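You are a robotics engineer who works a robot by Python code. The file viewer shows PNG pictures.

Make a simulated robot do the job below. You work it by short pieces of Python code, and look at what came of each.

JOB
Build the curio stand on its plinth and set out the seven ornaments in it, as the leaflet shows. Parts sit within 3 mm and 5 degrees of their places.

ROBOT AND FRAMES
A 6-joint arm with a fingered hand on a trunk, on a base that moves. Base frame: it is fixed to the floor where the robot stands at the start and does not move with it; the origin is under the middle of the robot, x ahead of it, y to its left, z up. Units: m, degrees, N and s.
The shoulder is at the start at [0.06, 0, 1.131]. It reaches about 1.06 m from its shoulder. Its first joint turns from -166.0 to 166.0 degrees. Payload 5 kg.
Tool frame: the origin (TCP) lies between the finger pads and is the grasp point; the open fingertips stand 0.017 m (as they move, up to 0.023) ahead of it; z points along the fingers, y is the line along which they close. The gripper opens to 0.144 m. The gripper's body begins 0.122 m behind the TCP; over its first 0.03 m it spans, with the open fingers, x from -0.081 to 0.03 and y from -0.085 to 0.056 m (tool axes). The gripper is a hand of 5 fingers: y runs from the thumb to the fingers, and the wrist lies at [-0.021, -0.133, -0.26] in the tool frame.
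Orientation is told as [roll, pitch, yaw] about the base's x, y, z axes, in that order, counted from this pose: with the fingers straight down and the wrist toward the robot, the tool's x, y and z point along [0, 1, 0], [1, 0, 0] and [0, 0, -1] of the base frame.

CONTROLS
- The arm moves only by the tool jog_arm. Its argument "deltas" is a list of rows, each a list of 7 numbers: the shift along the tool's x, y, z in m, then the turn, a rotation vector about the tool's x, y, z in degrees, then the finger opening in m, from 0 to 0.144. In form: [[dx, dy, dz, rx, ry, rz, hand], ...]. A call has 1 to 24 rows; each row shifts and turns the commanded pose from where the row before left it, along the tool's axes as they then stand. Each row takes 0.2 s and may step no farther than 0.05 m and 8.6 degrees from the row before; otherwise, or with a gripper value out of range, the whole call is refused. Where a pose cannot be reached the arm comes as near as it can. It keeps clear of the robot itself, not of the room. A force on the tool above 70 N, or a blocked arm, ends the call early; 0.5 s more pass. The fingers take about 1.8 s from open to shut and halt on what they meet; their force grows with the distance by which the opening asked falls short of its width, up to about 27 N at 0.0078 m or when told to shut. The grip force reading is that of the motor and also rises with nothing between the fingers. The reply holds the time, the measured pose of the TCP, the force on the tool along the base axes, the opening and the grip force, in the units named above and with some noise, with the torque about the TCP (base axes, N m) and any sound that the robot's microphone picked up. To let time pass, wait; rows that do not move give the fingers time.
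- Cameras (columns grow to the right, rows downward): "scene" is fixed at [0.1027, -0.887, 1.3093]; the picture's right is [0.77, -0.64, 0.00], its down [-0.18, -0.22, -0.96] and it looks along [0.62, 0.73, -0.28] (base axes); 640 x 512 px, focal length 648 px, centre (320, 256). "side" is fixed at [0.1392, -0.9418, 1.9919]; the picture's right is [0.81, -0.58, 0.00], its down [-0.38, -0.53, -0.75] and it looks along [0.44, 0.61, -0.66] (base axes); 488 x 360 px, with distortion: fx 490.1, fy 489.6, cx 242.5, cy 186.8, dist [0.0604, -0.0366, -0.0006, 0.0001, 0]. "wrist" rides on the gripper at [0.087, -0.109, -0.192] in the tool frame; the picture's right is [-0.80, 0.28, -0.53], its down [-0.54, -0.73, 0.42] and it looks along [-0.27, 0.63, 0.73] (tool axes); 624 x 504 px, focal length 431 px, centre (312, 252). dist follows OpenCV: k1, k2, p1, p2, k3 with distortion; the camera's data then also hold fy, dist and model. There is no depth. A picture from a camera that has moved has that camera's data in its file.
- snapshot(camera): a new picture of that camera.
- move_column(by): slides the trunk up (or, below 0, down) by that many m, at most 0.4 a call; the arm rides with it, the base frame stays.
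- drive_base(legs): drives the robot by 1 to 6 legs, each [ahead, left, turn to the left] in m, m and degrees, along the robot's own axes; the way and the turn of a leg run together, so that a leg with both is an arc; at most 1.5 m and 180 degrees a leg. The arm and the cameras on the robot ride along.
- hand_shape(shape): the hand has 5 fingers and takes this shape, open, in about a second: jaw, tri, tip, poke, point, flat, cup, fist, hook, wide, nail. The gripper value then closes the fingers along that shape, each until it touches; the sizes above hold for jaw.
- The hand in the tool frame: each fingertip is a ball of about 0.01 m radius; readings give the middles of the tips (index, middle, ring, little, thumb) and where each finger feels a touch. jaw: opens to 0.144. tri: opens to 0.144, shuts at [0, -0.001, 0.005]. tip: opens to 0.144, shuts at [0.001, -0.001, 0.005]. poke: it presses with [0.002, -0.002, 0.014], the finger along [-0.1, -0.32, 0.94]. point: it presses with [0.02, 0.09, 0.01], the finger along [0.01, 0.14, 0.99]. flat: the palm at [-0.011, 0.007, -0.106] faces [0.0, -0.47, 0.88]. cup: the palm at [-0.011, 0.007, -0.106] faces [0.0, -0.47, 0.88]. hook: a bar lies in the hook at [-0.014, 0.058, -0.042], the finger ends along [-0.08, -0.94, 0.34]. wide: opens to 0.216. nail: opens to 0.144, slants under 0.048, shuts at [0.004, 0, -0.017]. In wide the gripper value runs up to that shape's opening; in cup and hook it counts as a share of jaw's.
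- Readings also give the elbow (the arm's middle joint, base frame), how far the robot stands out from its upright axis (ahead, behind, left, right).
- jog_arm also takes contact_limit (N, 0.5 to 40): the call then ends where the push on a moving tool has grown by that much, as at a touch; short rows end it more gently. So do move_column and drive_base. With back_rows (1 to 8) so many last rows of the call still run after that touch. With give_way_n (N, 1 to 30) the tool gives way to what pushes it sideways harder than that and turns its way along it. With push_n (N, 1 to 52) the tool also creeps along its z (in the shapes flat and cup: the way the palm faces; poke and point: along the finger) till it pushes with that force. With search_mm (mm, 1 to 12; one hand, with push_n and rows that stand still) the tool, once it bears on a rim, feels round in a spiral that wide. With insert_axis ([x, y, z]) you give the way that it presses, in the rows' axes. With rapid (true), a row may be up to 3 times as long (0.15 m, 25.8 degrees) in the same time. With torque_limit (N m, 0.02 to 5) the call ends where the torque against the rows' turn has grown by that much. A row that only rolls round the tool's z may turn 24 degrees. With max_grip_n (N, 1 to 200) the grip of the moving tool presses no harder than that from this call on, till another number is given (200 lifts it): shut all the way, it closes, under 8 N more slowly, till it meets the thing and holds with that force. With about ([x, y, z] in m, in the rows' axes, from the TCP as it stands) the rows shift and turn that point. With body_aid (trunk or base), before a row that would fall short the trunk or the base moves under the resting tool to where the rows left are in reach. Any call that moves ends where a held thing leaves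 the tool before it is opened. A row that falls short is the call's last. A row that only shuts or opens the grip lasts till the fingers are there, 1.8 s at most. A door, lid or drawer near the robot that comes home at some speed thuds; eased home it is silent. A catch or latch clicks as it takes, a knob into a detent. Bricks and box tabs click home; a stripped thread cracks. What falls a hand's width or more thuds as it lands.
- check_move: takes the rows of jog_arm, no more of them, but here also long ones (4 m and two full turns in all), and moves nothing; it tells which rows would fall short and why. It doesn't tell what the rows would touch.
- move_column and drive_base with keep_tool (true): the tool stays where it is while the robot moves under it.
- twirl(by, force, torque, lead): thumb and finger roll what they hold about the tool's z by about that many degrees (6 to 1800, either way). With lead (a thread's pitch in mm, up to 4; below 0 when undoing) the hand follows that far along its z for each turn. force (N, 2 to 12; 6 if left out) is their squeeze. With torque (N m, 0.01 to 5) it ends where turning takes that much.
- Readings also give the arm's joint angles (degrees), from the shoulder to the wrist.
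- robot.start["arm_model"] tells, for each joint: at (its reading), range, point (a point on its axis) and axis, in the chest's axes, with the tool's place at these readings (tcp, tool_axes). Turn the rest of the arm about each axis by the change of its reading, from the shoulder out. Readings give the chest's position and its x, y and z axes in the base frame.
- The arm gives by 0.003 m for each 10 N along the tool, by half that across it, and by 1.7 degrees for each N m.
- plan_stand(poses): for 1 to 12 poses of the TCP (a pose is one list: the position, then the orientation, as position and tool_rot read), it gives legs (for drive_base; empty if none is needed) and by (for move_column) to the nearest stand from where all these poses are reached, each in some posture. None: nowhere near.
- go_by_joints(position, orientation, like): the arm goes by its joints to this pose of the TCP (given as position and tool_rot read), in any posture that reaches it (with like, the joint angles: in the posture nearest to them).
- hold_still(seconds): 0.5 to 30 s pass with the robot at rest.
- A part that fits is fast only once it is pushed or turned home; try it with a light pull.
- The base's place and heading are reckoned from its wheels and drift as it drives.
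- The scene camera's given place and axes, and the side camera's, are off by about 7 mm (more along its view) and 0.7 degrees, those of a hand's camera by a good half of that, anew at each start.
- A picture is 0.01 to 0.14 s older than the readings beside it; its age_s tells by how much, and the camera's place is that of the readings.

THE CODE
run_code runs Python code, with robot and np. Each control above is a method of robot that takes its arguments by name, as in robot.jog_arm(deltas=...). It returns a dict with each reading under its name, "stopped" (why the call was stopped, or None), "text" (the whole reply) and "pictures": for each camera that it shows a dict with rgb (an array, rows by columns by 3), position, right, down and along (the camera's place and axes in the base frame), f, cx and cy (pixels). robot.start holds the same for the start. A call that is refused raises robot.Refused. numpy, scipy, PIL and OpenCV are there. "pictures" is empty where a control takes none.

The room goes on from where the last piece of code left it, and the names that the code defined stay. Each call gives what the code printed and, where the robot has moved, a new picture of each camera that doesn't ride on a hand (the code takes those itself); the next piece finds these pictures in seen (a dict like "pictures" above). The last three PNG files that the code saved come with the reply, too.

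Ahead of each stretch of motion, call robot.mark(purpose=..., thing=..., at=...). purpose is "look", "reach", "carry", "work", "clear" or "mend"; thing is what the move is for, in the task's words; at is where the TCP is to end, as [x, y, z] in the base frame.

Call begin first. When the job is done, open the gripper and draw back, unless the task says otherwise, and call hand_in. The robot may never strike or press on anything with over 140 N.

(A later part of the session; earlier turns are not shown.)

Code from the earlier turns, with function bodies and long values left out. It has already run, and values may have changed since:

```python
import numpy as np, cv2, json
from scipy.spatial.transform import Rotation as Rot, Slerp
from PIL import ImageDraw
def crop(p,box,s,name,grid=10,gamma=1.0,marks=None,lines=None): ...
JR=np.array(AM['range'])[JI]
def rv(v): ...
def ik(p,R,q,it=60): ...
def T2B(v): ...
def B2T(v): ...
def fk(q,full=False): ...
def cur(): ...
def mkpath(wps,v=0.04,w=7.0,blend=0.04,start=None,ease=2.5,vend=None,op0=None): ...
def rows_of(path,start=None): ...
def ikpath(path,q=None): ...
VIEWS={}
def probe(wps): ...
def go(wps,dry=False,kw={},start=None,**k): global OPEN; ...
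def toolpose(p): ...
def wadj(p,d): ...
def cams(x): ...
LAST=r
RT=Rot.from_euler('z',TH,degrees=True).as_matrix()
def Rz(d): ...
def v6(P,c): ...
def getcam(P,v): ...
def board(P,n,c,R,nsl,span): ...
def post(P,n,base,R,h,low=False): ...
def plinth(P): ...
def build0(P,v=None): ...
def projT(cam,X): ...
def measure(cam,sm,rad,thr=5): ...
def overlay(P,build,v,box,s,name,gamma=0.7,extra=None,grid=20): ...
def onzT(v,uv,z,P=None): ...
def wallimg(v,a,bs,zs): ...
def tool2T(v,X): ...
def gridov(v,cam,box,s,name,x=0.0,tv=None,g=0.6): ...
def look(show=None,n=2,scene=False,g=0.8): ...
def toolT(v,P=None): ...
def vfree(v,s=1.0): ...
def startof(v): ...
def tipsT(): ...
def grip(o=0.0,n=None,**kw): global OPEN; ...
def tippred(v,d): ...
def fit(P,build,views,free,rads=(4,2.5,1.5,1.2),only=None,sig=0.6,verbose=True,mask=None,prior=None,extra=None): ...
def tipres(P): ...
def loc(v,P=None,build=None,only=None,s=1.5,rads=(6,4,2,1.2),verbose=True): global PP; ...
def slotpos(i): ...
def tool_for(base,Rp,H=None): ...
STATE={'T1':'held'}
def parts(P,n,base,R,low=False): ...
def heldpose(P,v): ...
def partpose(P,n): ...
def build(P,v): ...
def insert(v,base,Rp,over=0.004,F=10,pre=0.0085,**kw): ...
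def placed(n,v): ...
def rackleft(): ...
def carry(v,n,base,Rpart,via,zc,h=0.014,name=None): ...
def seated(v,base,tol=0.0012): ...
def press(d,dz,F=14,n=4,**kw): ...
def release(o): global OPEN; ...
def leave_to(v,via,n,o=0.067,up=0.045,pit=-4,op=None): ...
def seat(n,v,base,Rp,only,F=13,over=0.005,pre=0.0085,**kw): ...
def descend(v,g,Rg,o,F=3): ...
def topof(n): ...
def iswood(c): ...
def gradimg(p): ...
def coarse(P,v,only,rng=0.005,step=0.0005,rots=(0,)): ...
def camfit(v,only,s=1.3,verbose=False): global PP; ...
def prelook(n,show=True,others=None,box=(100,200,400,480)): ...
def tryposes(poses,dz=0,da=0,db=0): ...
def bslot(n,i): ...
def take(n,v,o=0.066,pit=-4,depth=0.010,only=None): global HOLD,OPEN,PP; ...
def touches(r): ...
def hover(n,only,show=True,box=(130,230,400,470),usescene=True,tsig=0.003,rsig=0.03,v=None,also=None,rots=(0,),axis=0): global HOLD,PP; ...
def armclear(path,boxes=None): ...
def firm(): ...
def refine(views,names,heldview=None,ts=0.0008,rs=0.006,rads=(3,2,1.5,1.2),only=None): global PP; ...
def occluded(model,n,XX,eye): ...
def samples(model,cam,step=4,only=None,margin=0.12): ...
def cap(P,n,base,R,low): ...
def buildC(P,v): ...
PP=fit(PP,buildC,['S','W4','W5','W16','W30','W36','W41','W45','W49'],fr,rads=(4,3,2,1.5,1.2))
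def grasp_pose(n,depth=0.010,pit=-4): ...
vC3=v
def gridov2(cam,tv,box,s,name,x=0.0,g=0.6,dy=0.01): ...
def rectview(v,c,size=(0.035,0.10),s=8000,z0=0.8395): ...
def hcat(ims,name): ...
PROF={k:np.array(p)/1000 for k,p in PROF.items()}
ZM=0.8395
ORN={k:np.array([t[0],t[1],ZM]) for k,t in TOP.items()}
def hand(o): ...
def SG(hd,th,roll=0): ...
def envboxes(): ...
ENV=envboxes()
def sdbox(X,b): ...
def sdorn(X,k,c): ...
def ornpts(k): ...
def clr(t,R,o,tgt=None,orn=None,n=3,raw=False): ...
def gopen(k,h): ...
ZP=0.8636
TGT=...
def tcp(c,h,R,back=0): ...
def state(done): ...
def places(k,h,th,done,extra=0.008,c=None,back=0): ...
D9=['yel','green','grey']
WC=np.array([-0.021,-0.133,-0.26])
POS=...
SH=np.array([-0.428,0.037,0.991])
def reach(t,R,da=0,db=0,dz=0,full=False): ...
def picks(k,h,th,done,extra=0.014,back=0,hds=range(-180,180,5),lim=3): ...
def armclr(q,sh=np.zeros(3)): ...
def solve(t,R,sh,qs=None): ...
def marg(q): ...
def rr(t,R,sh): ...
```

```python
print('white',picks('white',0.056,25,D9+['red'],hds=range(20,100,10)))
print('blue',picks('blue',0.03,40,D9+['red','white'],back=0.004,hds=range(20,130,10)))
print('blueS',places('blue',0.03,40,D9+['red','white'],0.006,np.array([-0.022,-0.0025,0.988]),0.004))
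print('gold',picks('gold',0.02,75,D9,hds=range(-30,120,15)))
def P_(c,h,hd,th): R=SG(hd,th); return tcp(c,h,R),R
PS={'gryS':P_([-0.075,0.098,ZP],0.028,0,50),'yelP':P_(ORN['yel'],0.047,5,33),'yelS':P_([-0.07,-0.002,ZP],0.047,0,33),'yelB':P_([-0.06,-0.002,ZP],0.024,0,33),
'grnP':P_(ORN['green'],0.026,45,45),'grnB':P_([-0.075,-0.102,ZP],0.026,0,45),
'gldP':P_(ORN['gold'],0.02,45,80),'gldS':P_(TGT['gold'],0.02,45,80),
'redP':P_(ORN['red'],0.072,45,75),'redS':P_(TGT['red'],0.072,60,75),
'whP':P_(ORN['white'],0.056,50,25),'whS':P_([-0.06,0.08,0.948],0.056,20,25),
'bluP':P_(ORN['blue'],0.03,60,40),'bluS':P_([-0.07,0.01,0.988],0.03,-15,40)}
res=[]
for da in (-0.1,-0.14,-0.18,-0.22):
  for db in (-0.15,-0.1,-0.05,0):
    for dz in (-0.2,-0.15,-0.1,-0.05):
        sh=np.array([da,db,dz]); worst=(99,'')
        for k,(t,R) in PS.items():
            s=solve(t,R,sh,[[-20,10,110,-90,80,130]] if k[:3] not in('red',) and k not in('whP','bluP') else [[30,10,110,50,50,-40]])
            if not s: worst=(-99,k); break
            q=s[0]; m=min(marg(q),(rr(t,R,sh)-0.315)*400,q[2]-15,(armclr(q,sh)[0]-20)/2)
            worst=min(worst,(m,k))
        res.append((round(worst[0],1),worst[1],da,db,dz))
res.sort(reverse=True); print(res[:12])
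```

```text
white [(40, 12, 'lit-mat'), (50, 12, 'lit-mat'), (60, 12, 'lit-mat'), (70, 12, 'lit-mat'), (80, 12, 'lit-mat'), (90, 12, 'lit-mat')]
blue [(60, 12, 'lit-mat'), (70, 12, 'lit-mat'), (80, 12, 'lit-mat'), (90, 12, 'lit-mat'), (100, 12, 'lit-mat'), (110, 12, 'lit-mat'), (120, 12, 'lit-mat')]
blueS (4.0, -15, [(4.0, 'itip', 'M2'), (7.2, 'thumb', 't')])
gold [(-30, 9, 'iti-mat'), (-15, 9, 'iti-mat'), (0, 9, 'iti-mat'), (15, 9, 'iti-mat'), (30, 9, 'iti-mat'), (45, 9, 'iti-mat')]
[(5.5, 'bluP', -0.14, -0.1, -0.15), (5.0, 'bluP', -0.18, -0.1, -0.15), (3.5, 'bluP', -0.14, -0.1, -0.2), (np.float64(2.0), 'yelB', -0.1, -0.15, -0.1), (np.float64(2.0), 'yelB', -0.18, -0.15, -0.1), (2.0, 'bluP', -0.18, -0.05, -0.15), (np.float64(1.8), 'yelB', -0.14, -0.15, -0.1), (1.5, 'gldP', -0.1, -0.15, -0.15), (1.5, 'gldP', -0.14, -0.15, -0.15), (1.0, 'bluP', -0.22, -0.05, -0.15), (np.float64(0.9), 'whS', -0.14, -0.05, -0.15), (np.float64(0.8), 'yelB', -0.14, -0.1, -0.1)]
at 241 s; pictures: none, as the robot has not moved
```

```python
sh=np.array([-0.14,-0.1,-0.15])
for k,(t,R) in PS.items():
    s=solve(t,R,sh,[[-20,10,110,-90,80,130]] if k[:3] not in('red',) and k not in('whP','bluP') else [[30,10,110,50,50,-40]]); q=s[0]
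    print(k,q.round().tolist(),'r %.3f'%rr(t,R,sh),armclr(q,sh),reach(t,R,*sh)[0])
def pathclr(path,tgt=None,orn=None,held=None,verbose=True,q=None,sh=np.zeros(3)):
    "hand, held thing and arm clearances along a path (base-frame poses)"
    Q=ikpath([(p-RT@sh,R,o) for p,R,o in path],q); H=[];A=[];O=[]
    for i,((p,R,o),qq) in enumerate(zip(path,Q)):
        t=B2T(p); Rt=RT.T@R; H.append(clr(t,Rt,o,tgt,orn,n=1)[0]+(i,)); A.append(armclr(qq,sh)+(i,))
        if held:
            k,ct,Ro=held; X=t+(ornpts(k)@Ro.T+ct)@Rt.T
            dd=[(round(float(sdbox(X,b).min()*1000),1),n,i) for n,b in ENV.items() if n not in('mat','table')]+[(round(float(sdorn(X,n,c).min()*1000),1),n,i) for n,c in (orn or ORN).items() if n!=k and c is not None]
            O.append(min(dd))
    if verbose:
        print('n',len(path),'hand',min(H),'arm',min(A),'held',min(O) if O else None,'margin',round(min(marg(x) for x in Q),1),'q5',Q[:,4].min().round(),Q[:,4].max().round(),'maxstep',np.abs(np.diff(Q[:,:6],axis=0)).max(0).round().tolist(),'err',Q[:,6].max().round(4))
        print('   hand mm',[int(h[0]) for h in H]); 
        if O: print('   held mm',[int(h[0]) for h in O])
    return Q
def W(t,R,o): return (np.array(t,float),RT@R,o)
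Rg=SG(-90,55); tg=tcp(ORN['grey'],0.028,Rg,0.004); print(tg)
pre=tg+[0.005,0.075,0.085]
wps=[W((0.002,-0.153,1.06),SG(90,90),0.072),W((0.06,-0.17,1.13),SG(45,88),0.07),W((0.13,-0.13,1.12),SG(-45,75),0.06),W(pre,Rg,0.054)]
path=mkpath(wps,op0=0.072,v=0.04,w=8); pathclr(path); print(robot.check_move(deltas=rows_of([path[i] for i in np.unique(np.linspace(0,len(path)-1,24).round().astype(int))])).get('would fall short'))
```

```text
gryS [-44.0, -2.0, 113.0, -82.0, 95.0, 135.0] r 0.470 (197, 't') True
yelP [-46.0, 28.0, 84.0, -94.0, 89.0, 150.0] r 0.640 (145, 'table') True
yelS [-36.0, -15.0, 133.0, -94.0, 81.0, 157.0] r 0.378 (230, 't') True
yelB [-35.0, -12.0, 133.0, -95.0, 79.0, 161.0] r 0.386 (220, 'T2') True
grnP [-34.0, 41.0, 60.0, -61.0, 47.0, 111.0] r 0.724 (71, 't') True
grnB [-18.0, -21.0, 134.0, -81.0, 67.0, 137.0] r 0.363 (202, 't') True
gldP [-29.0, 39.0, 53.0, -59.0, 84.0, 60.0] r 0.717 (31, 'C1.c') True
gldS [-20.0, 6.0, 66.0, -60.0, 100.0, 35.0] r 0.513 (235, 'C1.c') True
redP [22.0, 10.0, 88.0, -17.0, 49.0, 18.0] r 0.570 (139, 'C3') True
redS [7.0, -4.0, 83.0, -23.0, 72.0, 9.0] r 0.472 (212, 'C2.c') True
whP [24.0, 19.0, 101.0, 91.0, 38.0, -51.0] r 0.582 (77, 'm') True
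whS [-39.0, -25.0, 132.0, -95.0, 65.0, 154.0] r 0.341 (266, 't') True
bluP [18.0, 32.0, 78.0, 53.0, 37.0, -23.0] r 0.677 (31, 'C3') True
bluS [-38.0, -6.0, 105.0, -95.0, 113.0, 128.0] r 0.461 (188, 'C1.c') True
[ 0.1059 -0.1416  0.8716]
n 27 hand (5.5, 'ttip', 'C3', 0) arm (81, 'C1.c', 26) held None margin 4.3 q5 52.0 160.0 maxstep [3.0, 4.0, 6.0, 9.0, 9.0, 14.0] err 0.0
   hand mm [5, 21, 42, 53, 66, 70, 71, 70, 66, 62, 59, 61, 65, 72, 80, 89, 88, 79, 72, 56, 33, 21, 15, 7, 16, 16, 16]
None
at 241 s; pictures: scene, side
```

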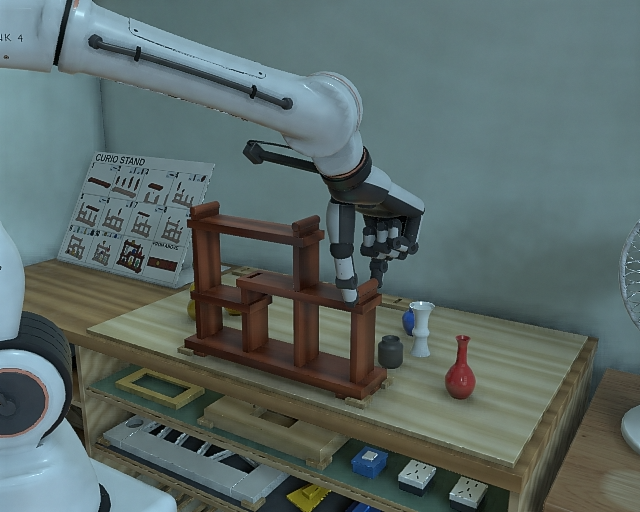

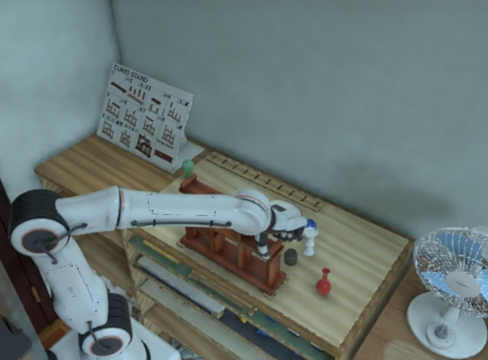

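```python
Rg=SG(-90,55); tg=tcp(ORN['grey'],0.028,Rg,0.004)
Rp=SG(-84,55); pre=tg+[0.022,0.045,0.06]
wps=[W((0.002,-0.153,1.06),SG(90,90),0.072),W((0.06,-0.18,1.12),SG(45,88),0.07),W((0.15,-0.15,1.08),SG(-35,72),0.06),W((0.16,-0.11,0.99),SG(-68,58),0.056),W(pre,Rp,0.054)]
path=mkpath(wps,op0=0.072,v=0.045,w=8.4); Q=pathclr(path); print(Q[:,4].round())
print([clr(B2T(p),RT.T@R,o,n=1)[0] for p,R,o in path[-8:]])
path2=mkpath([W(tg+[0.002,0.012,0.018],Rg,0.054),W(tg,Rg,0.054)],start=path[-1][:2],op0=0.054,v=0.015); Q=pathclr(path2,'grey',q=Q[-1,:6]); print(Q[:,4].round())
```

```text
n 25 hand (5.6, 'ttip', 'C3', 0) arm (75, 'C1.c', 24) held None margin 20.4 q5 53.0 144.0 maxstep [3.0, 4.0, 5.0, 9.0, 7.0, 15.0] err 0.0
   hand mm [5, 25, 43, 53, 64, 75, 77, 75, 70, 66, 66, 70, 77, 88, 81, 72, 64, 50, 37, 18, 24, 29, 39, 31, 30]
[ 53.  59.  59.  57.  57.  58.  61.  64.  66.  70.  74.  79.  85.  91.  97. 104. 111. 117. 121. 126. 131. 135. 141. 143. 144.]
[(50.6, 'little', 'C2.c'), (37.0, 'little', 'C2.c'), (18.6, 'palm', 'C2.c'), (24.3, 'palm', 'C2.c'), (29.8, 'palm', 't'), (39.2, 'palm', 't'), (31.6, 'palm', 'm'), (30.0, 'palm', 'm')]
n 8 hand (14.3, 'itip', 'p', 7) arm (41, 't', 7) held None margin 20.9 q5 133.0 143.0 maxstep [1.0, 0.0, 1.0, 2.0, 2.0, 2.0] err 0.0
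   hand mm [29, 26, 23, 20, 18, 17, 15, 14]
[143. 142. 140. 139. 137. 135. 133. 133.]
at 241 s; pictures: none, as the robot has not moved
```

```python
wps=[W((0.002,-0.153,1.06),SG(90,90),0.072),W((0.06,-0.18,1.12),SG(45,88),0.07),W((0.16,-0.16,1.085),SG(-32,72),0.06),W((0.172,-0.115,0.995),SG(-70,58),0.056),W(pre,Rp,0.054)]
path=mkpath(wps,op0=0.072,v=0.046,w=8.5); Q=pathclr(path)
placed('C3',vC3)
robot.mark(purpose='clear',thing='cap',at=list(T2B((0.002,-0.153,1.06))))
release(0.072)
robot.mark(purpose='reach',thing='grey jar',at=list(T2B(tg)))
go(wps,v=0.046,w=8.4)
v=look(show='w.png',scene=True); print(v,STATE['C3'])
```

```text
n 25 hand (5.6, 'ttip', 'C3', 0) arm (75, 'C1.c', 24) held None margin 20.4 q5 53.0 144.0 maxstep [3.0, 5.0, 5.0, 9.0, 7.0, 15.0] err 0.0
   hand mm [5, 25, 43, 53, 64, 75, 77, 76, 71, 69, 71, 77, 87, 99, 90, 84, 77, 62, 46, 31, 36, 42, 45, 34, 30]
t=243.0 T [ 0.0038 -0.1523  1.0034] rpyT [-0.2 -3.6 -0.6] F [0.4, 0.1, 0.0] open 0.0716 gf 0.1 q [36.8, -14.8, 0.0, 122.4, 20.9, 49.8, -68.3] stop None
    ["joints allow a turn about the tool's z of: [20.0, -90.0]"]
t=248.3 T [ 0.1345 -0.0986  0.9438] rpyT [  35.1    0.1 -171.7] F [-0.4, 0.6, 0.4] open 0.0544 gf 0.1 q [-3.9, 42.2, 0.0, 64.7, -88.9, 143.4, 130.5] stop None
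    ["joints allow a turn about the tool's z of: [40.0, -170.0]"]
t=249.5 T [ 0.1285 -0.0971  0.9328] rpyT [  35.    -0.1 -173.9] F [0.6, 0.5, -0.1] open 0.0547 gf 0.0 q [-3.7, 42.6, 0.0, 65.3, -87.7, 143.8, 132.2] stop None
    ["joints allow a turn about the tool's z of: [40.0, -180.0]"]
W73 ('at', array([ 0.0016, -0.1532,  0.9889]), array([[ 0.9999, -0.0019, -0.0103],
       [ 0.0019,  1.    ,  0.0027],
       [ 0.0103, -0.0027,  0.9999]]))
at 250 s; pictures: scene, side, w.png
```

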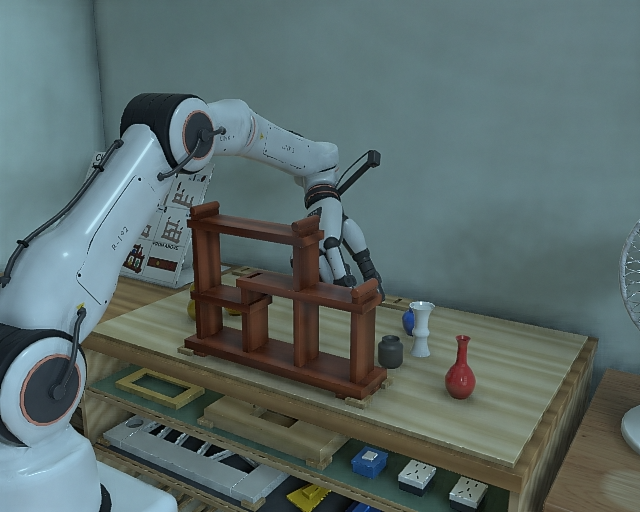

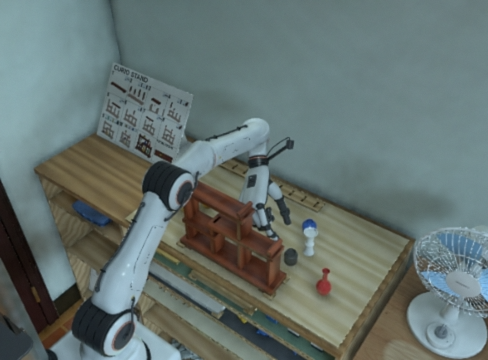

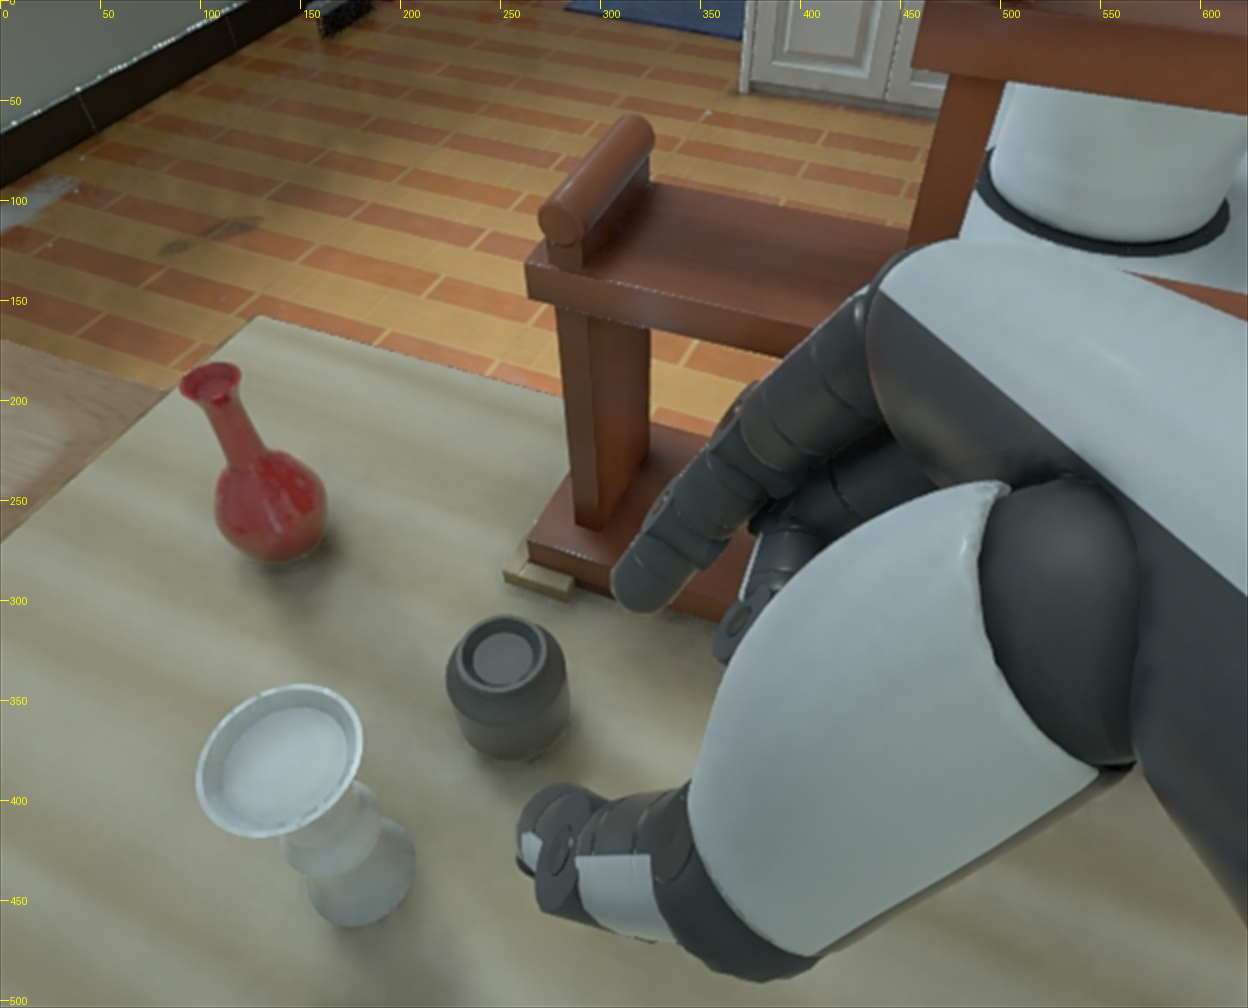

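```python
from scipy.ndimage import map_coordinates,gaussian_filter
from scipy.spatial import cKDTree
from scipy.interpolate import PchipInterpolator
def sormesh(k,nh=50,na=96):
    p=PROF[k]; hs=np.unique(np.r_[np.linspace(0,p[-1,0],nh),p[:,0]]); rs=PchipInterpolator(p[:,0],p[:,1])(hs); an=np.linspace(0,2*np.pi,na+1)[:-1]
    return np.stack([rs[:,None]*np.cos(an),rs[:,None]*np.sin(an),hs[:,None]+0*an],-1)
def occluded(X,C,v,k,orn):
    D=X-C; L=np.linalg.norm(D,axis=1); U=D/L[:,None]; occ=np.zeros(len(X),bool)
    vw='W'+v[1:]
    if vw in VIEWS and vw in OPN:
        t,R=toolT(vw); S,N=hand(OPN[vw]); S=S[N!='cam'] if v[0]!='W' else S[~np.isin(N,['cam','wrist'])]; c=t+S[:,:3]@R.T-C
        s=U@c.T; d2=(c**2).sum(1)[None]-s**2; occ|=((d2<(S[:,3]+0.003)**2)&(s<L[:,None]+0.012)&(s>0)).any(1)
    for n,b in ENV.items():
        if n in('mat','table','wall','leaf','fan'): continue
        o=(C-b[0])@b[2]; d=U@b[2]; d=np.where(np.abs(d)<1e-9,1e-9,d); h=b[1]+0.0012
        t1=(-h-o)/d; t2=(h-o)/d; lo=np.minimum(t1,t2).max(1); hi=np.maximum(t1,t2).min(1); occ|=(lo<hi)&(lo<L-0.006)&(lo>0)
    for n,c in orn.items():
        if n==k or c is None: continue
        e=c[:2]-C[:2]; s=(U[:,:2]@e)/(U[:,:2]**2).sum(1); Y=C+U*s[:,None]; occ|=(s<L)&(s>0)&(sdorn(Y,n,c)<0.003)
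    return occ
def outline(k,c,Rk,v,orn=None,step=1.5):
    cam=getcam(PP,v); M=sormesh(k); X=c+M.reshape(-1,3)@Rk.T; q=projT(cam,X); q0=q.min(0)-3; s=8; sz=((q.max(0)+3-q0)*s).astype(int)
    if sz.max()>3000 or sz.min()<3: return None
    m=np.zeros((sz[1],sz[0]),np.uint8); Qq=((q-q0)*s).reshape(M.shape[0],M.shape[1],2)
    for i in range(len(Qq)-1): cv2.fillConvexPoly(m,cv2.convexHull((Qq[i:i+2].reshape(-1,2)*16).astype(np.int32)),1,shift=4)
    ct=max(cv2.findContours(m,cv2.RETR_EXTERNAL,cv2.CHAIN_APPROX_NONE)[0],key=len)[:,0].astype(float)
    ct=np.stack([gaussian_filter(ct[:,j],3,mode='wrap') for j in (0,1)],1); tn=np.roll(ct,-6,0)-np.roll(ct,6,0); nr=np.c_[-tn[:,1],tn[:,0]]; nr/=np.linalg.norm(nr,axis=1)[:,None]
    ix=np.arange(0,len(ct),int(step*s)); p=ct[ix]/s+q0; nr=nr[ix]
    if ((p-p.mean(0))*nr).sum()<0: nr=-nr
    j=cKDTree(q).query(p)[1]; ok=~occluded(X[j],B2T(cam['position']),v,k,orn or {}); H,Wd=cam['img'].shape[:2]
    ok&=(p[:,0]>5)&(p[:,0]<Wd-6)&(p[:,1]>5)&(p[:,1]<H-6)
    return M.reshape(-1,3)[j][ok],p[ok],nr[ok],(p-q[j])[ok]
def edges(v,p,nr,rad):
    img=VIEWS[v]['img']; ts=np.arange(-rad-1,rad+1.01,0.25); Pp=p[:,None]+nr[:,None]*ts[None,:,None]; tn=np.c_[-nr[:,1],nr[:,0]]
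    I=np.stack([np.mean([map_coordinates(img[...,c],[Pp[...,1]+w*tn[:,1:2],Pp[...,0]+w*tn[:,0:1]],order=1,mode='nearest') for w in(-0.8,0,0.8)],0) for c in range(3)],-1)
    dI=I[:,8:]-I[:,:-8]; G=np.linalg.norm(dI,axis=-1)+1.5*np.linalg.norm(dI-dI.mean(-1,keepdims=True),axis=-1); G=gaussian_filter(G,(0,1.2)); tt=ts[4:-4]
    i=(G*np.exp(-0.5*(tt/(rad*1.2))**2)).argmax(1); i=np.clip(i,1,len(tt)-2); ar=np.arange(len(p))
    for _ in range(2): i=np.clip(i+(G[ar,i+1]>G[ar,i]).astype(int)-(G[ar,i-1]>G[ar,i]).astype(int),1,len(tt)-2)
    g0,g1,g2=G[ar,i-1],G[ar,i],G[ar,i+1]; off=tt[i]+0.25*np.clip(0.5*(g0-g2)/np.minimum(g0-2*g1+g2,-1e-6),-1,1)
    return off,(g1>=g0)&(g1>=g2)&(g1>8)
def sorfit(k,c,views,orn=None,Rk=np.eye(3),free=(0.01,0.01,1e-5,1e-5,1e-5,0.0005),rads=(5,3,2,1.5),verbose=True):
    "free: sigmas of a,b,z, tilt about a and b, radius offset"
    sg=np.array(free); x=np.zeros(6); c=np.array(c,float); hm=np.array([0,0,PROF[k][-1,0]/2])
    pose=lambda x:(lambda R:(c+x[:3]+Rk@hm-R@hm,R))(rv(np.array([x[3],x[4],0]))@Rk)
    for rad in rads:
        D=[]
        for v in views:
            o=outline(k,*pose(x),v,orn)
            if o is None or len(o[0])<4: continue
            U,p,nr,dq=o; off,ok=edges(v,p,nr,rad); D.append((v,getcam(PP,v),U[ok],(p+nr*off[:,None]-dq)[ok],nr[ok]))
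        def rs(x):
            cc,R=pose(x); out=[]
            for v,cam,U,q,nr in D:
                rad_=U*[1,1,0]; rad_=rad_/np.linalg.norm(rad_,axis=1)[:,None]; out.append(((projT(cam,cc+(U+x[5]*rad_)@R.T)-q)*nr).sum(1))
            return out
        r0=np.concatenate(rs(x)); J=np.stack([(np.concatenate(rs(x+np.eye(6)[i]*sg[i]*0.01))-r0)/0.01 for i in range(6)],1); dz=np.zeros(6)
        for it in range(10):
            r=r0+J@dz; w=1/(1+(r/max(0.5,rad*0.3))**2)/0.8**2; Hs=J.T@(J*w[:,None])+np.eye(6); dz=-np.linalg.solve(Hs,J.T@(w*r0)+x/sg)
        x=x+dz*sg
    cc,R=pose(x); sd=np.sqrt(np.diag(np.linalg.inv(Hs)))*sg
    if verbose: print(k,cc.round(4),'tilt',np.degrees(R[:2,2]).round(1),'dr %.1f'%(x[5]*1000),'sd',(sd[:3]*1000).round(1),{d[0]:(len(r),round(float(np.median(np.abs(r))),2)) for d,r in zip(D,rs(x)) if len(r)})
    return cc,R
def sorshow(items,v,name,s=5,pad=25,orn=None,gamma=0.7):
    cam=getcam(PP,v); os_=[outline(k,c,R,v,orn) for k,c,R in items]; q=np.vstack([projT(cam,c+sormesh(k,5,12).reshape(-1,3)@R.T) for k,c,R in items])
    box=tuple(int(x) for x in np.r_[q.min(0)-pad,q.max(0)+pad]); im=crop(cam,box,s,name,grid=20,gamma=gamma); d=ImageDraw.Draw(im)
    for o in os_:
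        if o is None: continue
        for u,w in o[1]:
            X=(u-box[0])*s+(s-1)/2; Y=(w-box[1])*s+(s-1)/2; d.ellipse([X-0.9,Y-0.9,X+0.9,Y+0.9],fill=(255,0,255))
    for x in samples(build(PP,v),cam,step=3):
        X=(x[2][0]-box[0])*s+(s-1)/2; Y=(x[2][1]-box[1])*s+(s-1)/2; d.ellipse([X-0.7,Y-0.7,X+0.7,Y+0.7],fill=(0,255,255))
    im.save(name); return im
OPN={'W73':LAST['opening']}
ON=['p','s','M1','M3','T1','T3','S','T2','m','M2','t','C1','C2','C3']
camfit(v,ON,verbose=2); print(toolT(v)[0],B2T(LAST['position']))
I3=np.eye(3); FIT={}
for k in ('grey','white','red'):
    sorfit(k,ORN[k],['W73'],ORN); sorfit(k,ORN[k],['S73'],ORN); FIT[k]=sorfit(k,ORN[k],['W73','S73'],ORN)
sorshow([(k,*FIT[k]) for k in FIT],'W73','a.png',s=4,pad=50,orn=ORN); sorshow([(k,*FIT[k]) for k in FIT],'S73','b.png',s=7,orn=ORN)
```

```text
Traceback (most recent call last):
  File "code92", line 75, in <module>
    camfit(v,ON,verbose=2); print(toolT(v)[0],B2T(LAST['position']))
    ~~~~~~^^^^^^^^^^^^^^^^
  File "code44", line 24, in camfit
    d=RT@coarse(PP,v,only)[1]; PP[f'{v}_0'],PP[f'{v}_1']=-d[0],-d[1]
         ~~~~~~^^^^^^^^^^^
  File "code44", line 10, in coarse
    cam=getcam(P,v); mod=build(P,v); sm=samples(mod,cam,only=only,step=3); gx,gy=gradimg(VIEWS[v])
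                                        ~~~~~~~^^^^^^^^^^^^^^^^^^^^^^^^^^
  File "code68", line 29, in samples
    ok=(q[:,0]>4)&(q[:,0]<Ww-5)&(q[:,1]>4)&(q[:,1]<Hh-5)&~occluded(model,n,X,eye)
                                                          ~~~~~~~~^^^^^^^^^^^^^^^
TypeError: occluded() missing 1 required positional argument: 'orn'
at 250 s; pictures: none, as the robot has not moved
```

```python
import linecache,re
src={k:''.join(v_[2]) for k,v_ in linecache.cache.items() if k.startswith('code') and len(v_)==4}
def getdef(name,code):
    m=re.search(r'^def %s\(.*?(?=^\S)'%name,src[code]+'\nX',re.S|re.M); return m.group(0) if m else None
codes=sorted(src,key=lambda s:int(s[4:]))
newnames=['hand','SG','envboxes','sdbox','sdorn','ornpts','clr','gopen','tcp','state','picks','places','reach','armclr','solve','marg','rr','P_','pathclr','W','sormesh','occluded','outline','edges','sorfit','sorshow']
for n in newnames:
    l=[c for c in codes if getdef(n,c)]
    if len(l)>1: print(n,l)
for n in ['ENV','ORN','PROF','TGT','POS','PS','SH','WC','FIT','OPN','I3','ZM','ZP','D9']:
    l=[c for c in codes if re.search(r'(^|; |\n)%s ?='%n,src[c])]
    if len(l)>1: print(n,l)
old=[c for c in codes if getdef('occluded',c)]
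print(getdef('occluded',old[-2]))
```

```text
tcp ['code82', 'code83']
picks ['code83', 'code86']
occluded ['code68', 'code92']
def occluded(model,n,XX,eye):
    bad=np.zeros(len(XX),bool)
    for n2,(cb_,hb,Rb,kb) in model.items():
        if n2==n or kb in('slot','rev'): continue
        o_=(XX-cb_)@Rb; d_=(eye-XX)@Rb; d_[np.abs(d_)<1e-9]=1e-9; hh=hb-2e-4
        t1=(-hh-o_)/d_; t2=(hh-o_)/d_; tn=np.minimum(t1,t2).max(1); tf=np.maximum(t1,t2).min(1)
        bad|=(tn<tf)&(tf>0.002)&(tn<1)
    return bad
at 250 s; pictures: none, as the robot has not moved
```

```python
exec(getdef('occluded','code92').replace('def occluded','def occl2'))
exec(getdef('occluded','code68'))
exec(getdef('outline','code92').replace('occluded(','occl2('))
ON=['p','s','M1','M3','T1','T3','S','T2','m','M2','t','C1','C2','C3']
camfit(v,ON,verbose=2); print(toolT(v)[0],B2T(LAST['position']))
I3=np.eye(3); FIT={}
for k in ('grey','white','red'):
    sorfit(k,ORN[k],['W73'],ORN); sorfit(k,ORN[k],['S73'],ORN); FIT[k]=sorfit(k,ORN[k],['W73','S73'],ORN)
sorshow([(k,*FIT[k]) for k in FIT],'W73','a.png',s=4,pad=50,orn=ORN); sorshow([(k,*FIT[k]) for k in FIT],'S73','b.png',s=7,orn=ORN)
```

```text
{'W73': (381, 0.26)}
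W73_0=-0.0017(0.0003); W73_1=0.0017(0.0002); W73_2=-0.0011(0.0001); W73_3=-0.0033(0.0004); W73_4=0.0022(0.0008); W73_5=-0.0015(0.0013)
[ 0.1246 -0.0968  0.933 ] [ 0.1285 -0.0971  0.9328]
grey [ 0.1027 -0.1498  0.8395] tilt [0. 0.] dr 0.4 sd [0.1 0.1 0. ] {'W73': (118, 0.41)}
grey [ 0.1065 -0.1484  0.8395] tilt [-0.  0.] dr 0.0 sd [0.7 0.4 0. ] {'S73': (59, 0.12)}
grey [ 0.1028 -0.1498  0.8395] tilt [0. 0.] dr 0.4 sd [0.1 0.1 0. ] {'W73': (121, 0.45), 'S73': (55, 0.41)}
white [ 0.1727 -0.1719  0.8395] tilt [-0. -0.] dr -0.0 sd [0.1 0.1 0. ] {'W73': (156, 0.43)}
white [ 0.1757 -0.1708  0.8395] tilt [-0.  0.] dr 0.3 sd [0.6 0.3 0. ] {'S73': (92, 0.14)}
white [ 0.1728 -0.172   0.8395] tilt [-0. -0.] dr 0.0 sd [0.1 0.1 0. ] {'W73': (158, 0.42), 'S73': (88, 0.45)}
red [ 0.064  -0.2833  0.8395] tilt [ 0. -0.] dr 0.1 sd [0.1 0.1 0. ] {'W73': (165, 0.27)}
red [ 0.067  -0.2823  0.8395] tilt [0. 0.] dr 0.1 sd [0.5 0.2 0. ] {'S73': (101, 0.14)}
red [ 0.0641 -0.2832  0.8395] tilt [ 0. -0.] dr 0.1 sd [0.1 0.1 0. ] {'W73': (163, 0.27), 'S73': (99, 0.25)}
at 250 s; pictures: a.png, b.png
```

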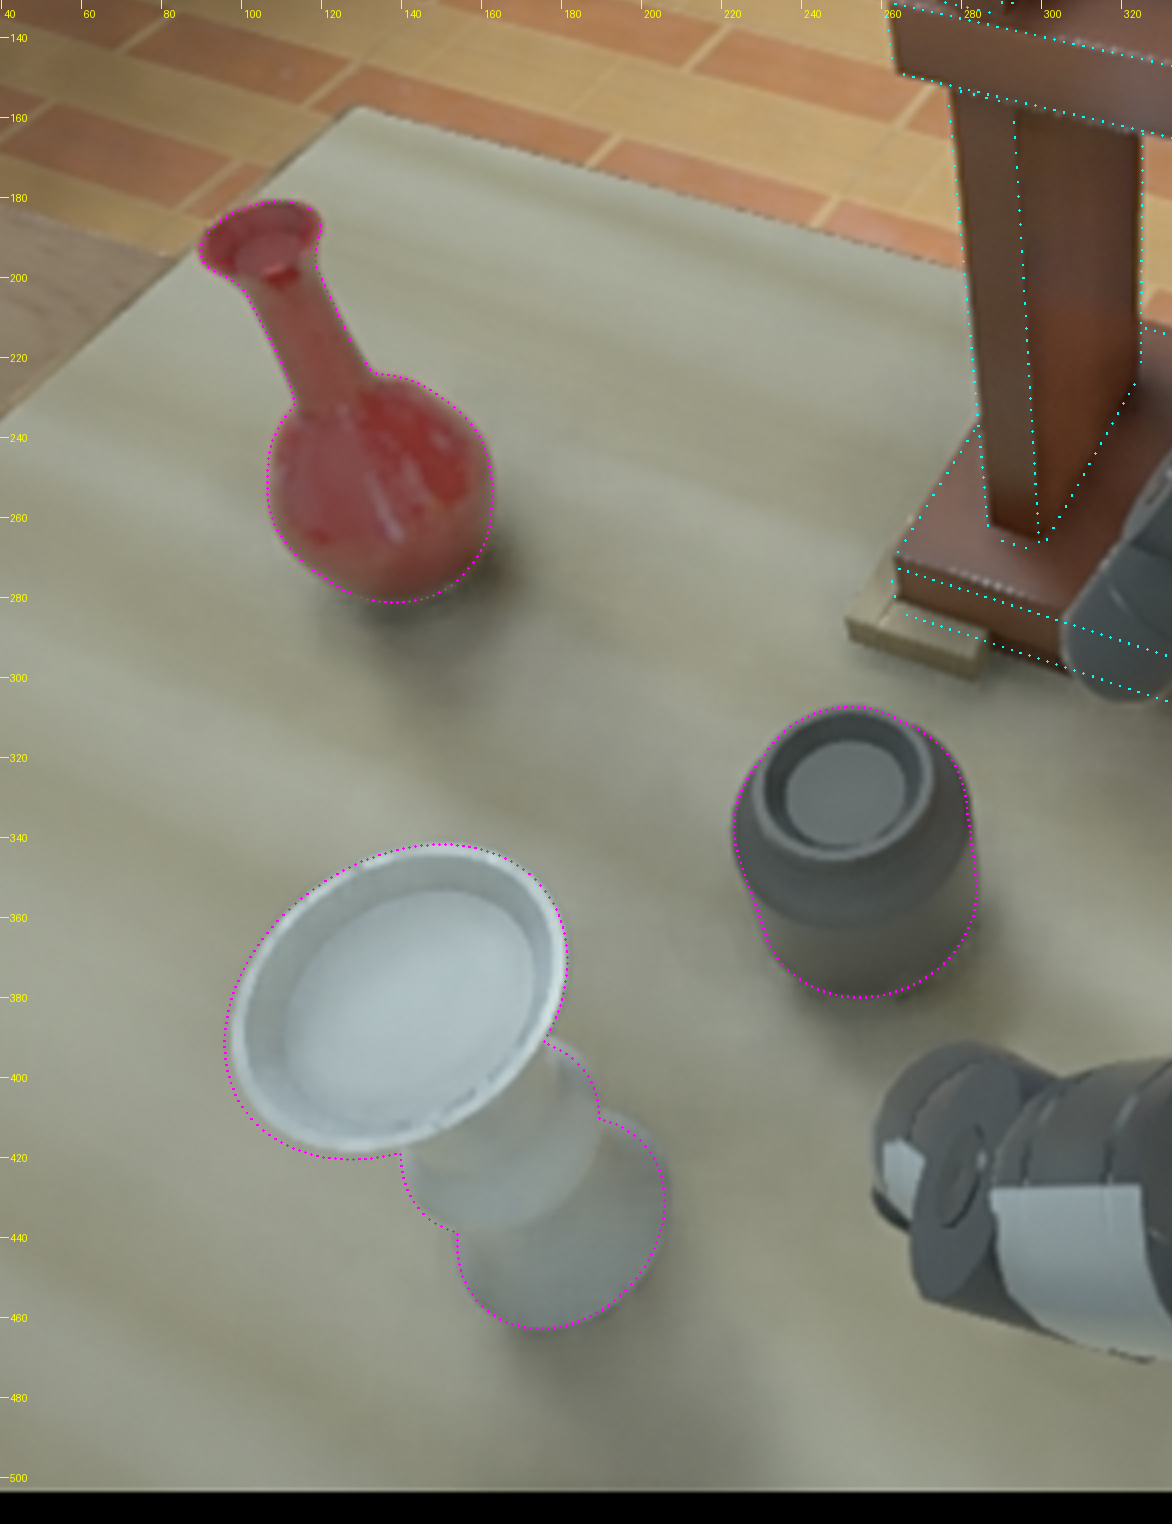

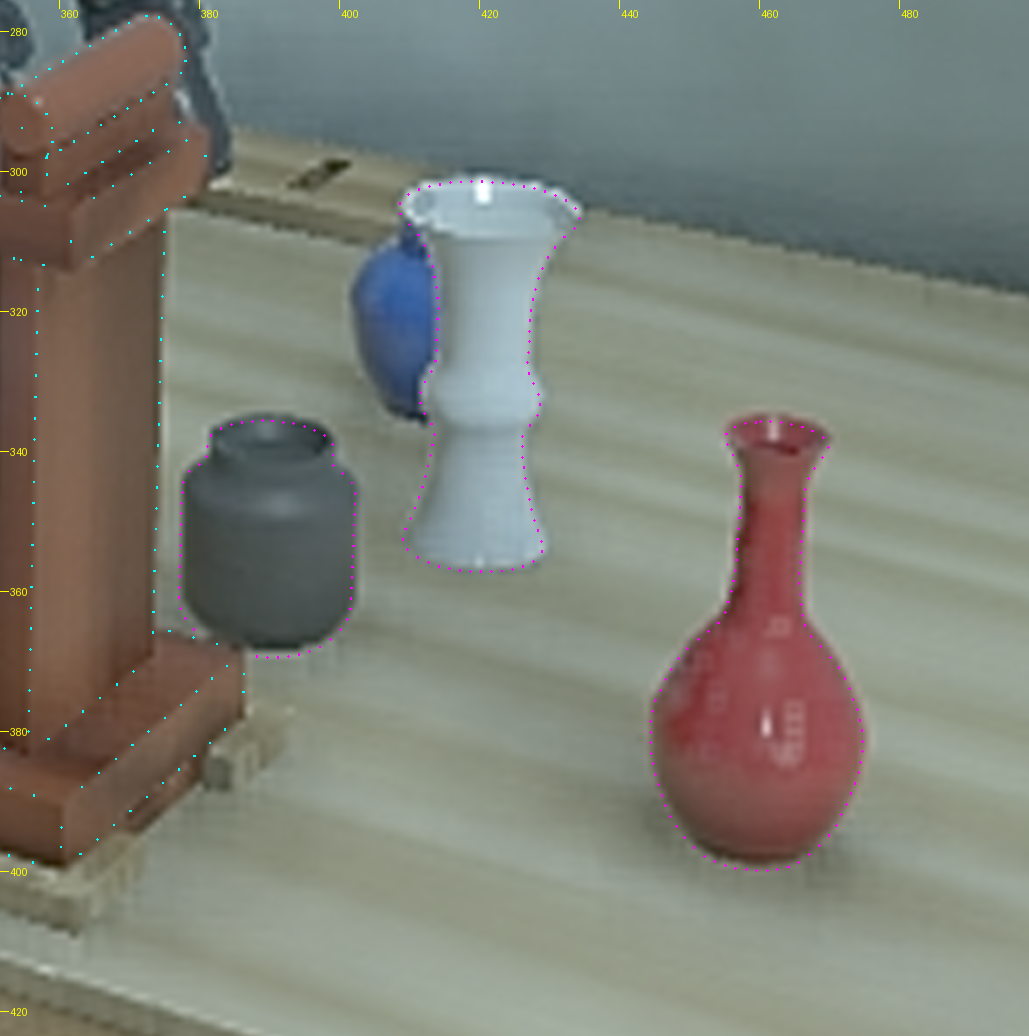

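```python
cg,_=sorfit('grey',ORN['grey'],['W73'],ORN)
Rg=SG(-90,52); tg=tcp(cg,0.027,Rg,0.005); s0=startof('W73')
wps=[W(tg+[0.002,0.014,0.02],Rg,0.054),W(tg,Rg,0.054)]
O2=dict(ORN); O2['grey']=cg; O2['white']=FIT['white'][0]
path=mkpath(wps,start=s0,v=0.018,blend=0.015); pathclr(path,'grey',O2)
print(clr(tg,Rg,0.054,None,O2,n=5))
go(wps,start=s0,v=0.018,blend=0.015)
v=look(show='w.png',scene=True); OPN[v]=LAST['opening']; camfit(v,ON); print(toolT(v)[0],tg)
c2,_=sorfit('grey',cg,[v],O2); t,R=toolT(v); print('jar mid in tool',(c2+[0,0,0.027]-t)@R, LAST['fingertips'])
```

```text
grey [ 0.1027 -0.1498  0.8395] tilt [0. 0.] dr 0.4 sd [0.1 0.1 0. ] {'W73': (118, 0.41)}
n 7 hand (10.8, 'itip', 'p', 6) arm (36, 't', 6) held None margin 20.9 q5 132.0 143.0 maxstep [1.0, 1.0, 1.0, 2.0, 3.0, 4.0] err 0.0
   hand mm [25, 22, 18, 15, 14, 12, 10]
[(7.3, 'itip', 'grey'), (10.8, 'itip', 'p'), (15.9, 'ttip', 'mat'), (16.5, 'mid', 'T1'), (17.2, 'palm', 'm')]
t=251.3 T [ 0.1066 -0.1433  0.8713] rpyT [  37.9    0.2 -179.9] F [0.1, -0.4, 0.3] open 0.0547 gf 0.1 q [0.5, 45.6, 0.0, 70.7, -79.1, 132.1, 147.9] stop None
    ["joints allow a turn about the tool's z of: [20.0, -180.0]"]
[ 0.1056 -0.1421  0.871 ] [ 0.1027 -0.1417  0.8704]
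grey [ 0.1055 -0.1484  0.8395] tilt [-0.  0.] dr 0.3 sd [0.1 0.2 0. ] {'W74': (52, 0.36)}
jar mid in tool [0.0023 0.0002 0.0074] [[0.0002, 0.0368, 0.0057], [-0.0124, -0.0059, -0.0667], [-0.0358, -0.0107, -0.0786], [-0.0528, -0.0128, -0.0864], [0.0002, -0.0383, 0.0043]]
at 251 s; pictures: scene, side, w.png
```

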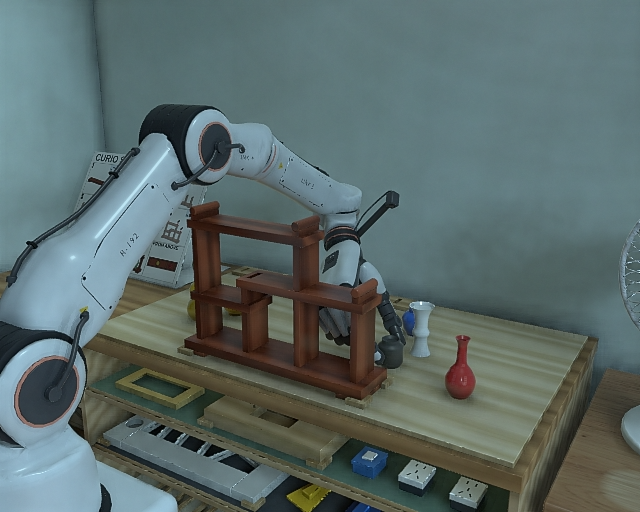

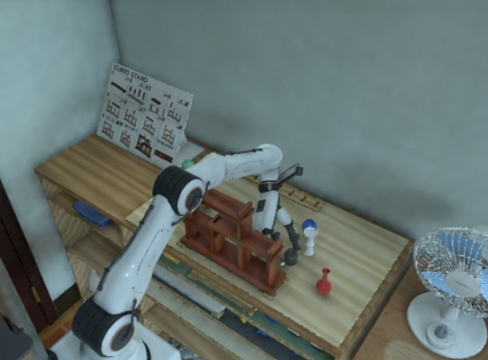

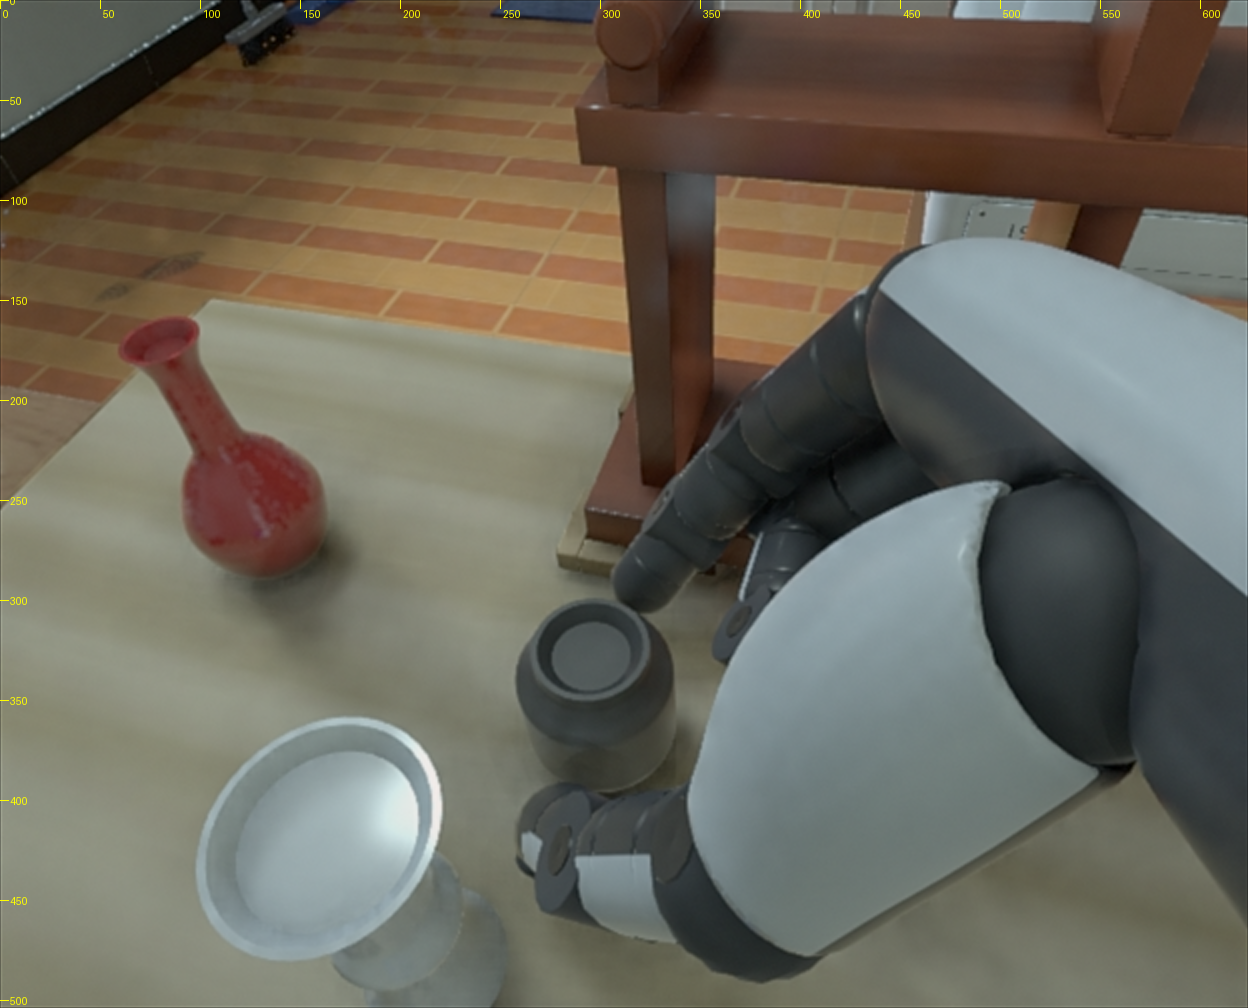

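```python
ORN['grey']=c2
for k in ('white','red'): print(sorfit(k,ORN[k],[v],ORN)[0])
robot.mark(purpose='reach',thing='grey jar',at=list(LAST['position']))
r=grip(0.0,10); print(LAST['touch'],LAST['fingertips'])
v=look(scene=False); OPN[v]=LAST['opening']; camfit(v,ON)
c3,R3=sorfit('grey',c2,[v],ORN); t,R=toolT(v); HO=('grey',(c3-t)@R,R.T@R3); print(HO)
Rf=SG(0,52)
wps=[W(t+[0.012,0.005,0.07],SG(-88,52),0),W((0.16,-0.10,1.03),SG(-62,52),0),W((0.14,-0.06,1.15),SG(-35,52),0),W((0.0,0.02,1.17),SG(-10,52),0)]
path=mkpath(wps,start=startof(v),v=0.035,w=7); Q=pathclr([(a,b,0.04) for a,b,c in path],'grey',{k:c for k,c in ORN.items() if k!='grey'},HO); print(Q[:,4].round(),Q[-1].round())
```

```text
white [ 0.1735 -0.1723  0.8395] tilt [-0. -0.] dr -0.2 sd [0. 0. 0.] {'W74': (220, 0.11)}
[ 0.1735 -0.1723  0.8395]
red [ 0.0662 -0.2824  0.8395] tilt [-0. -0.] dr 0.2 sd [0.1 0.1 0. ] {'W74': (204, 0.32)}
[ 0.0662 -0.2824  0.8395]
t=252.8 T [ 0.1066 -0.1433  0.8711] rpyT [  37.9    0.2 -179.9] F [0.4, 0.0, 0.0] open 0.038 gf 10.3 q [0.5, 45.5, 0.0, 70.8, -79.1, 132.1, 147.9] stop None
    ['mean force: [0.15, 0.1, 0.08]', 'touch: [[-0.0005, 0.0196, 0.0041], -, -, -, [0.0005, -0.022, 0.0039]]', "joints allow a turn about the tool's z of: [20.0, -180.0]"]
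   tips [[-0.0004, 0.0258, 0.0051], [-0.0003, -0.031, 0.0038]] torque [0.03, 0.0, -0.04]
[[-0.0005, 0.0196, 0.0041], None, None, None, [0.0005, -0.022, 0.0039]] [[-0.0004, 0.0258, 0.0051], [-0.012, -0.0054, -0.0738], [-0.0351, -0.0097, -0.0842], [-0.0514, -0.0095, -0.0942], [-0.0003, -0.031, 0.0038]]
grey [ 0.1064 -0.1484  0.8395] tilt [0. 0.] dr 0.4 sd [0.3 0.2 0. ] {'W75': (25, 0.36)}
('grey', array([-0.0141, -0.0003,  0.0287]), array([[-0.0053, -0.7915,  0.6111],
       [-0.9999, -0.0022, -0.0116],
       [ 0.0105, -0.6111, -0.7914]]))
n 17 hand (11.9, 'ttip', 'white', 2) arm (43, 't', 0) held (20.5, 'white', 3) margin 19.8 q5 106.0 144.0 maxstep [3.0, 7.0, 7.0, 6.0, 7.0, 8.0] err 0.0
   hand mm [17, 17, 11, 29, 26, 21, 19, 26, 33, 42, 55, 65, 63, 56, 61, 67, 70]
   held mm [37, 32, 22, 20, 34, 55, 81, 110, 104, 100, 91, 75, 55, 46, 53, 63, 66]
[133. 137. 144. 143. 139. 135. 131. 127. 123. 119. 115. 112. 109. 107. 106. 106. 107.] [-27. -23. 114. -85. 107. 109.   0.]
at 253 s; pictures: scene, side
```

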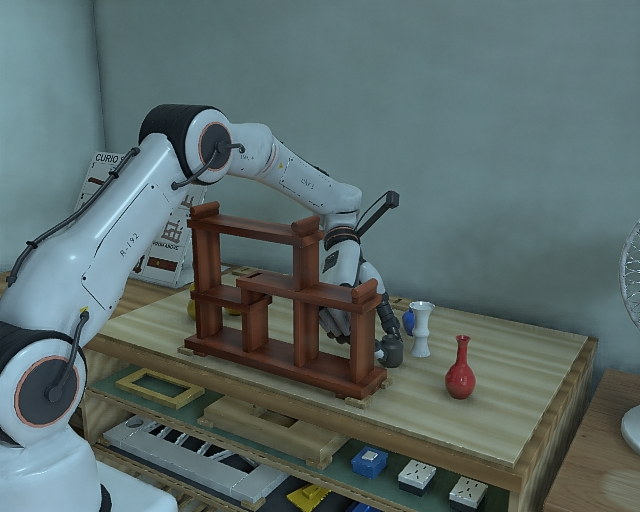

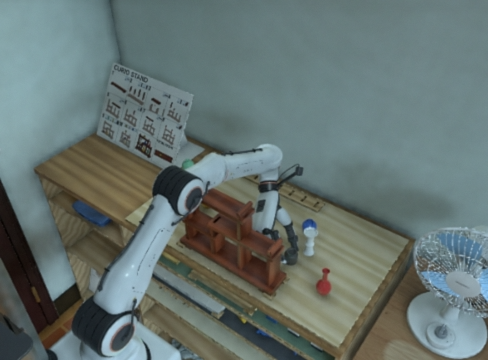

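```python
ORN['white']=np.array([0.1737,-0.1721,ZM]); ORN['red']=np.array([0.0664,-0.2824,ZM])
cam=getcam(PP,'W74'); an=np.linspace(0,2*np.pi,40)
ring=np.c_[-0.628+0.33*np.cos(an),-0.063+0.33*np.sin(an),0*an]; q=projT(cam,ring); print(q.min(0),q.max(0),projT(cam,[[-0.788,-0.557,0]]))
cam=getcam(PP,'W73'); q=projT(cam,ring); crop(cam,(0,0,624,300),2,'a.png',grid=50,marks=np.vstack([q,projT(cam,[[-0.788,-0.557,0]])]))
ORN['grey']=None
wps=[W(t+[0.008,0.018,0.065],SG(-88,52),0),W((0.15,-0.085,1.03),SG(-62,52),0),W((0.135,0.0,1.15),SG(-32,52),0),W((0.04,0.19,1.175),SG(0,52),0)]
path=mkpath(wps,start=startof(v),v=0.036,w=7); Q=pathclr([(a,b,0.04) for a,b,c in path],'grey',ORN,HO); print(Q[:,4].round(),Q[-1].round())
```

```text
[314.8762 208.7474] [539.3882 386.6848] [[286.8591 221.6645]]
n 18 hand (11.4, 'palm', 't', 5) arm (43, 't', 0) held (30.1, 'white', 2) margin 19.8 q5 113.0 144.0 maxstep [4.0, 5.0, 3.0, 6.0, 6.0, 7.0] err 0.0
   hand mm [16, 18, 21, 24, 17, 11, 13, 25, 34, 54, 72, 82, 82, 75, 72, 67, 67, 67]
   held mm [36, 34, 30, 33, 48, 71, 100, 98, 94, 95, 97, 91, 82, 69, 51, 48, 52, 55]
[133. 138. 144. 141. 138. 135. 131. 128. 125. 122. 119. 117. 116. 115. 114. 114. 113. 113.] [-44.  -7. 100. -88. 113. 111.   0.]
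at 253 s; pictures: a.png
```

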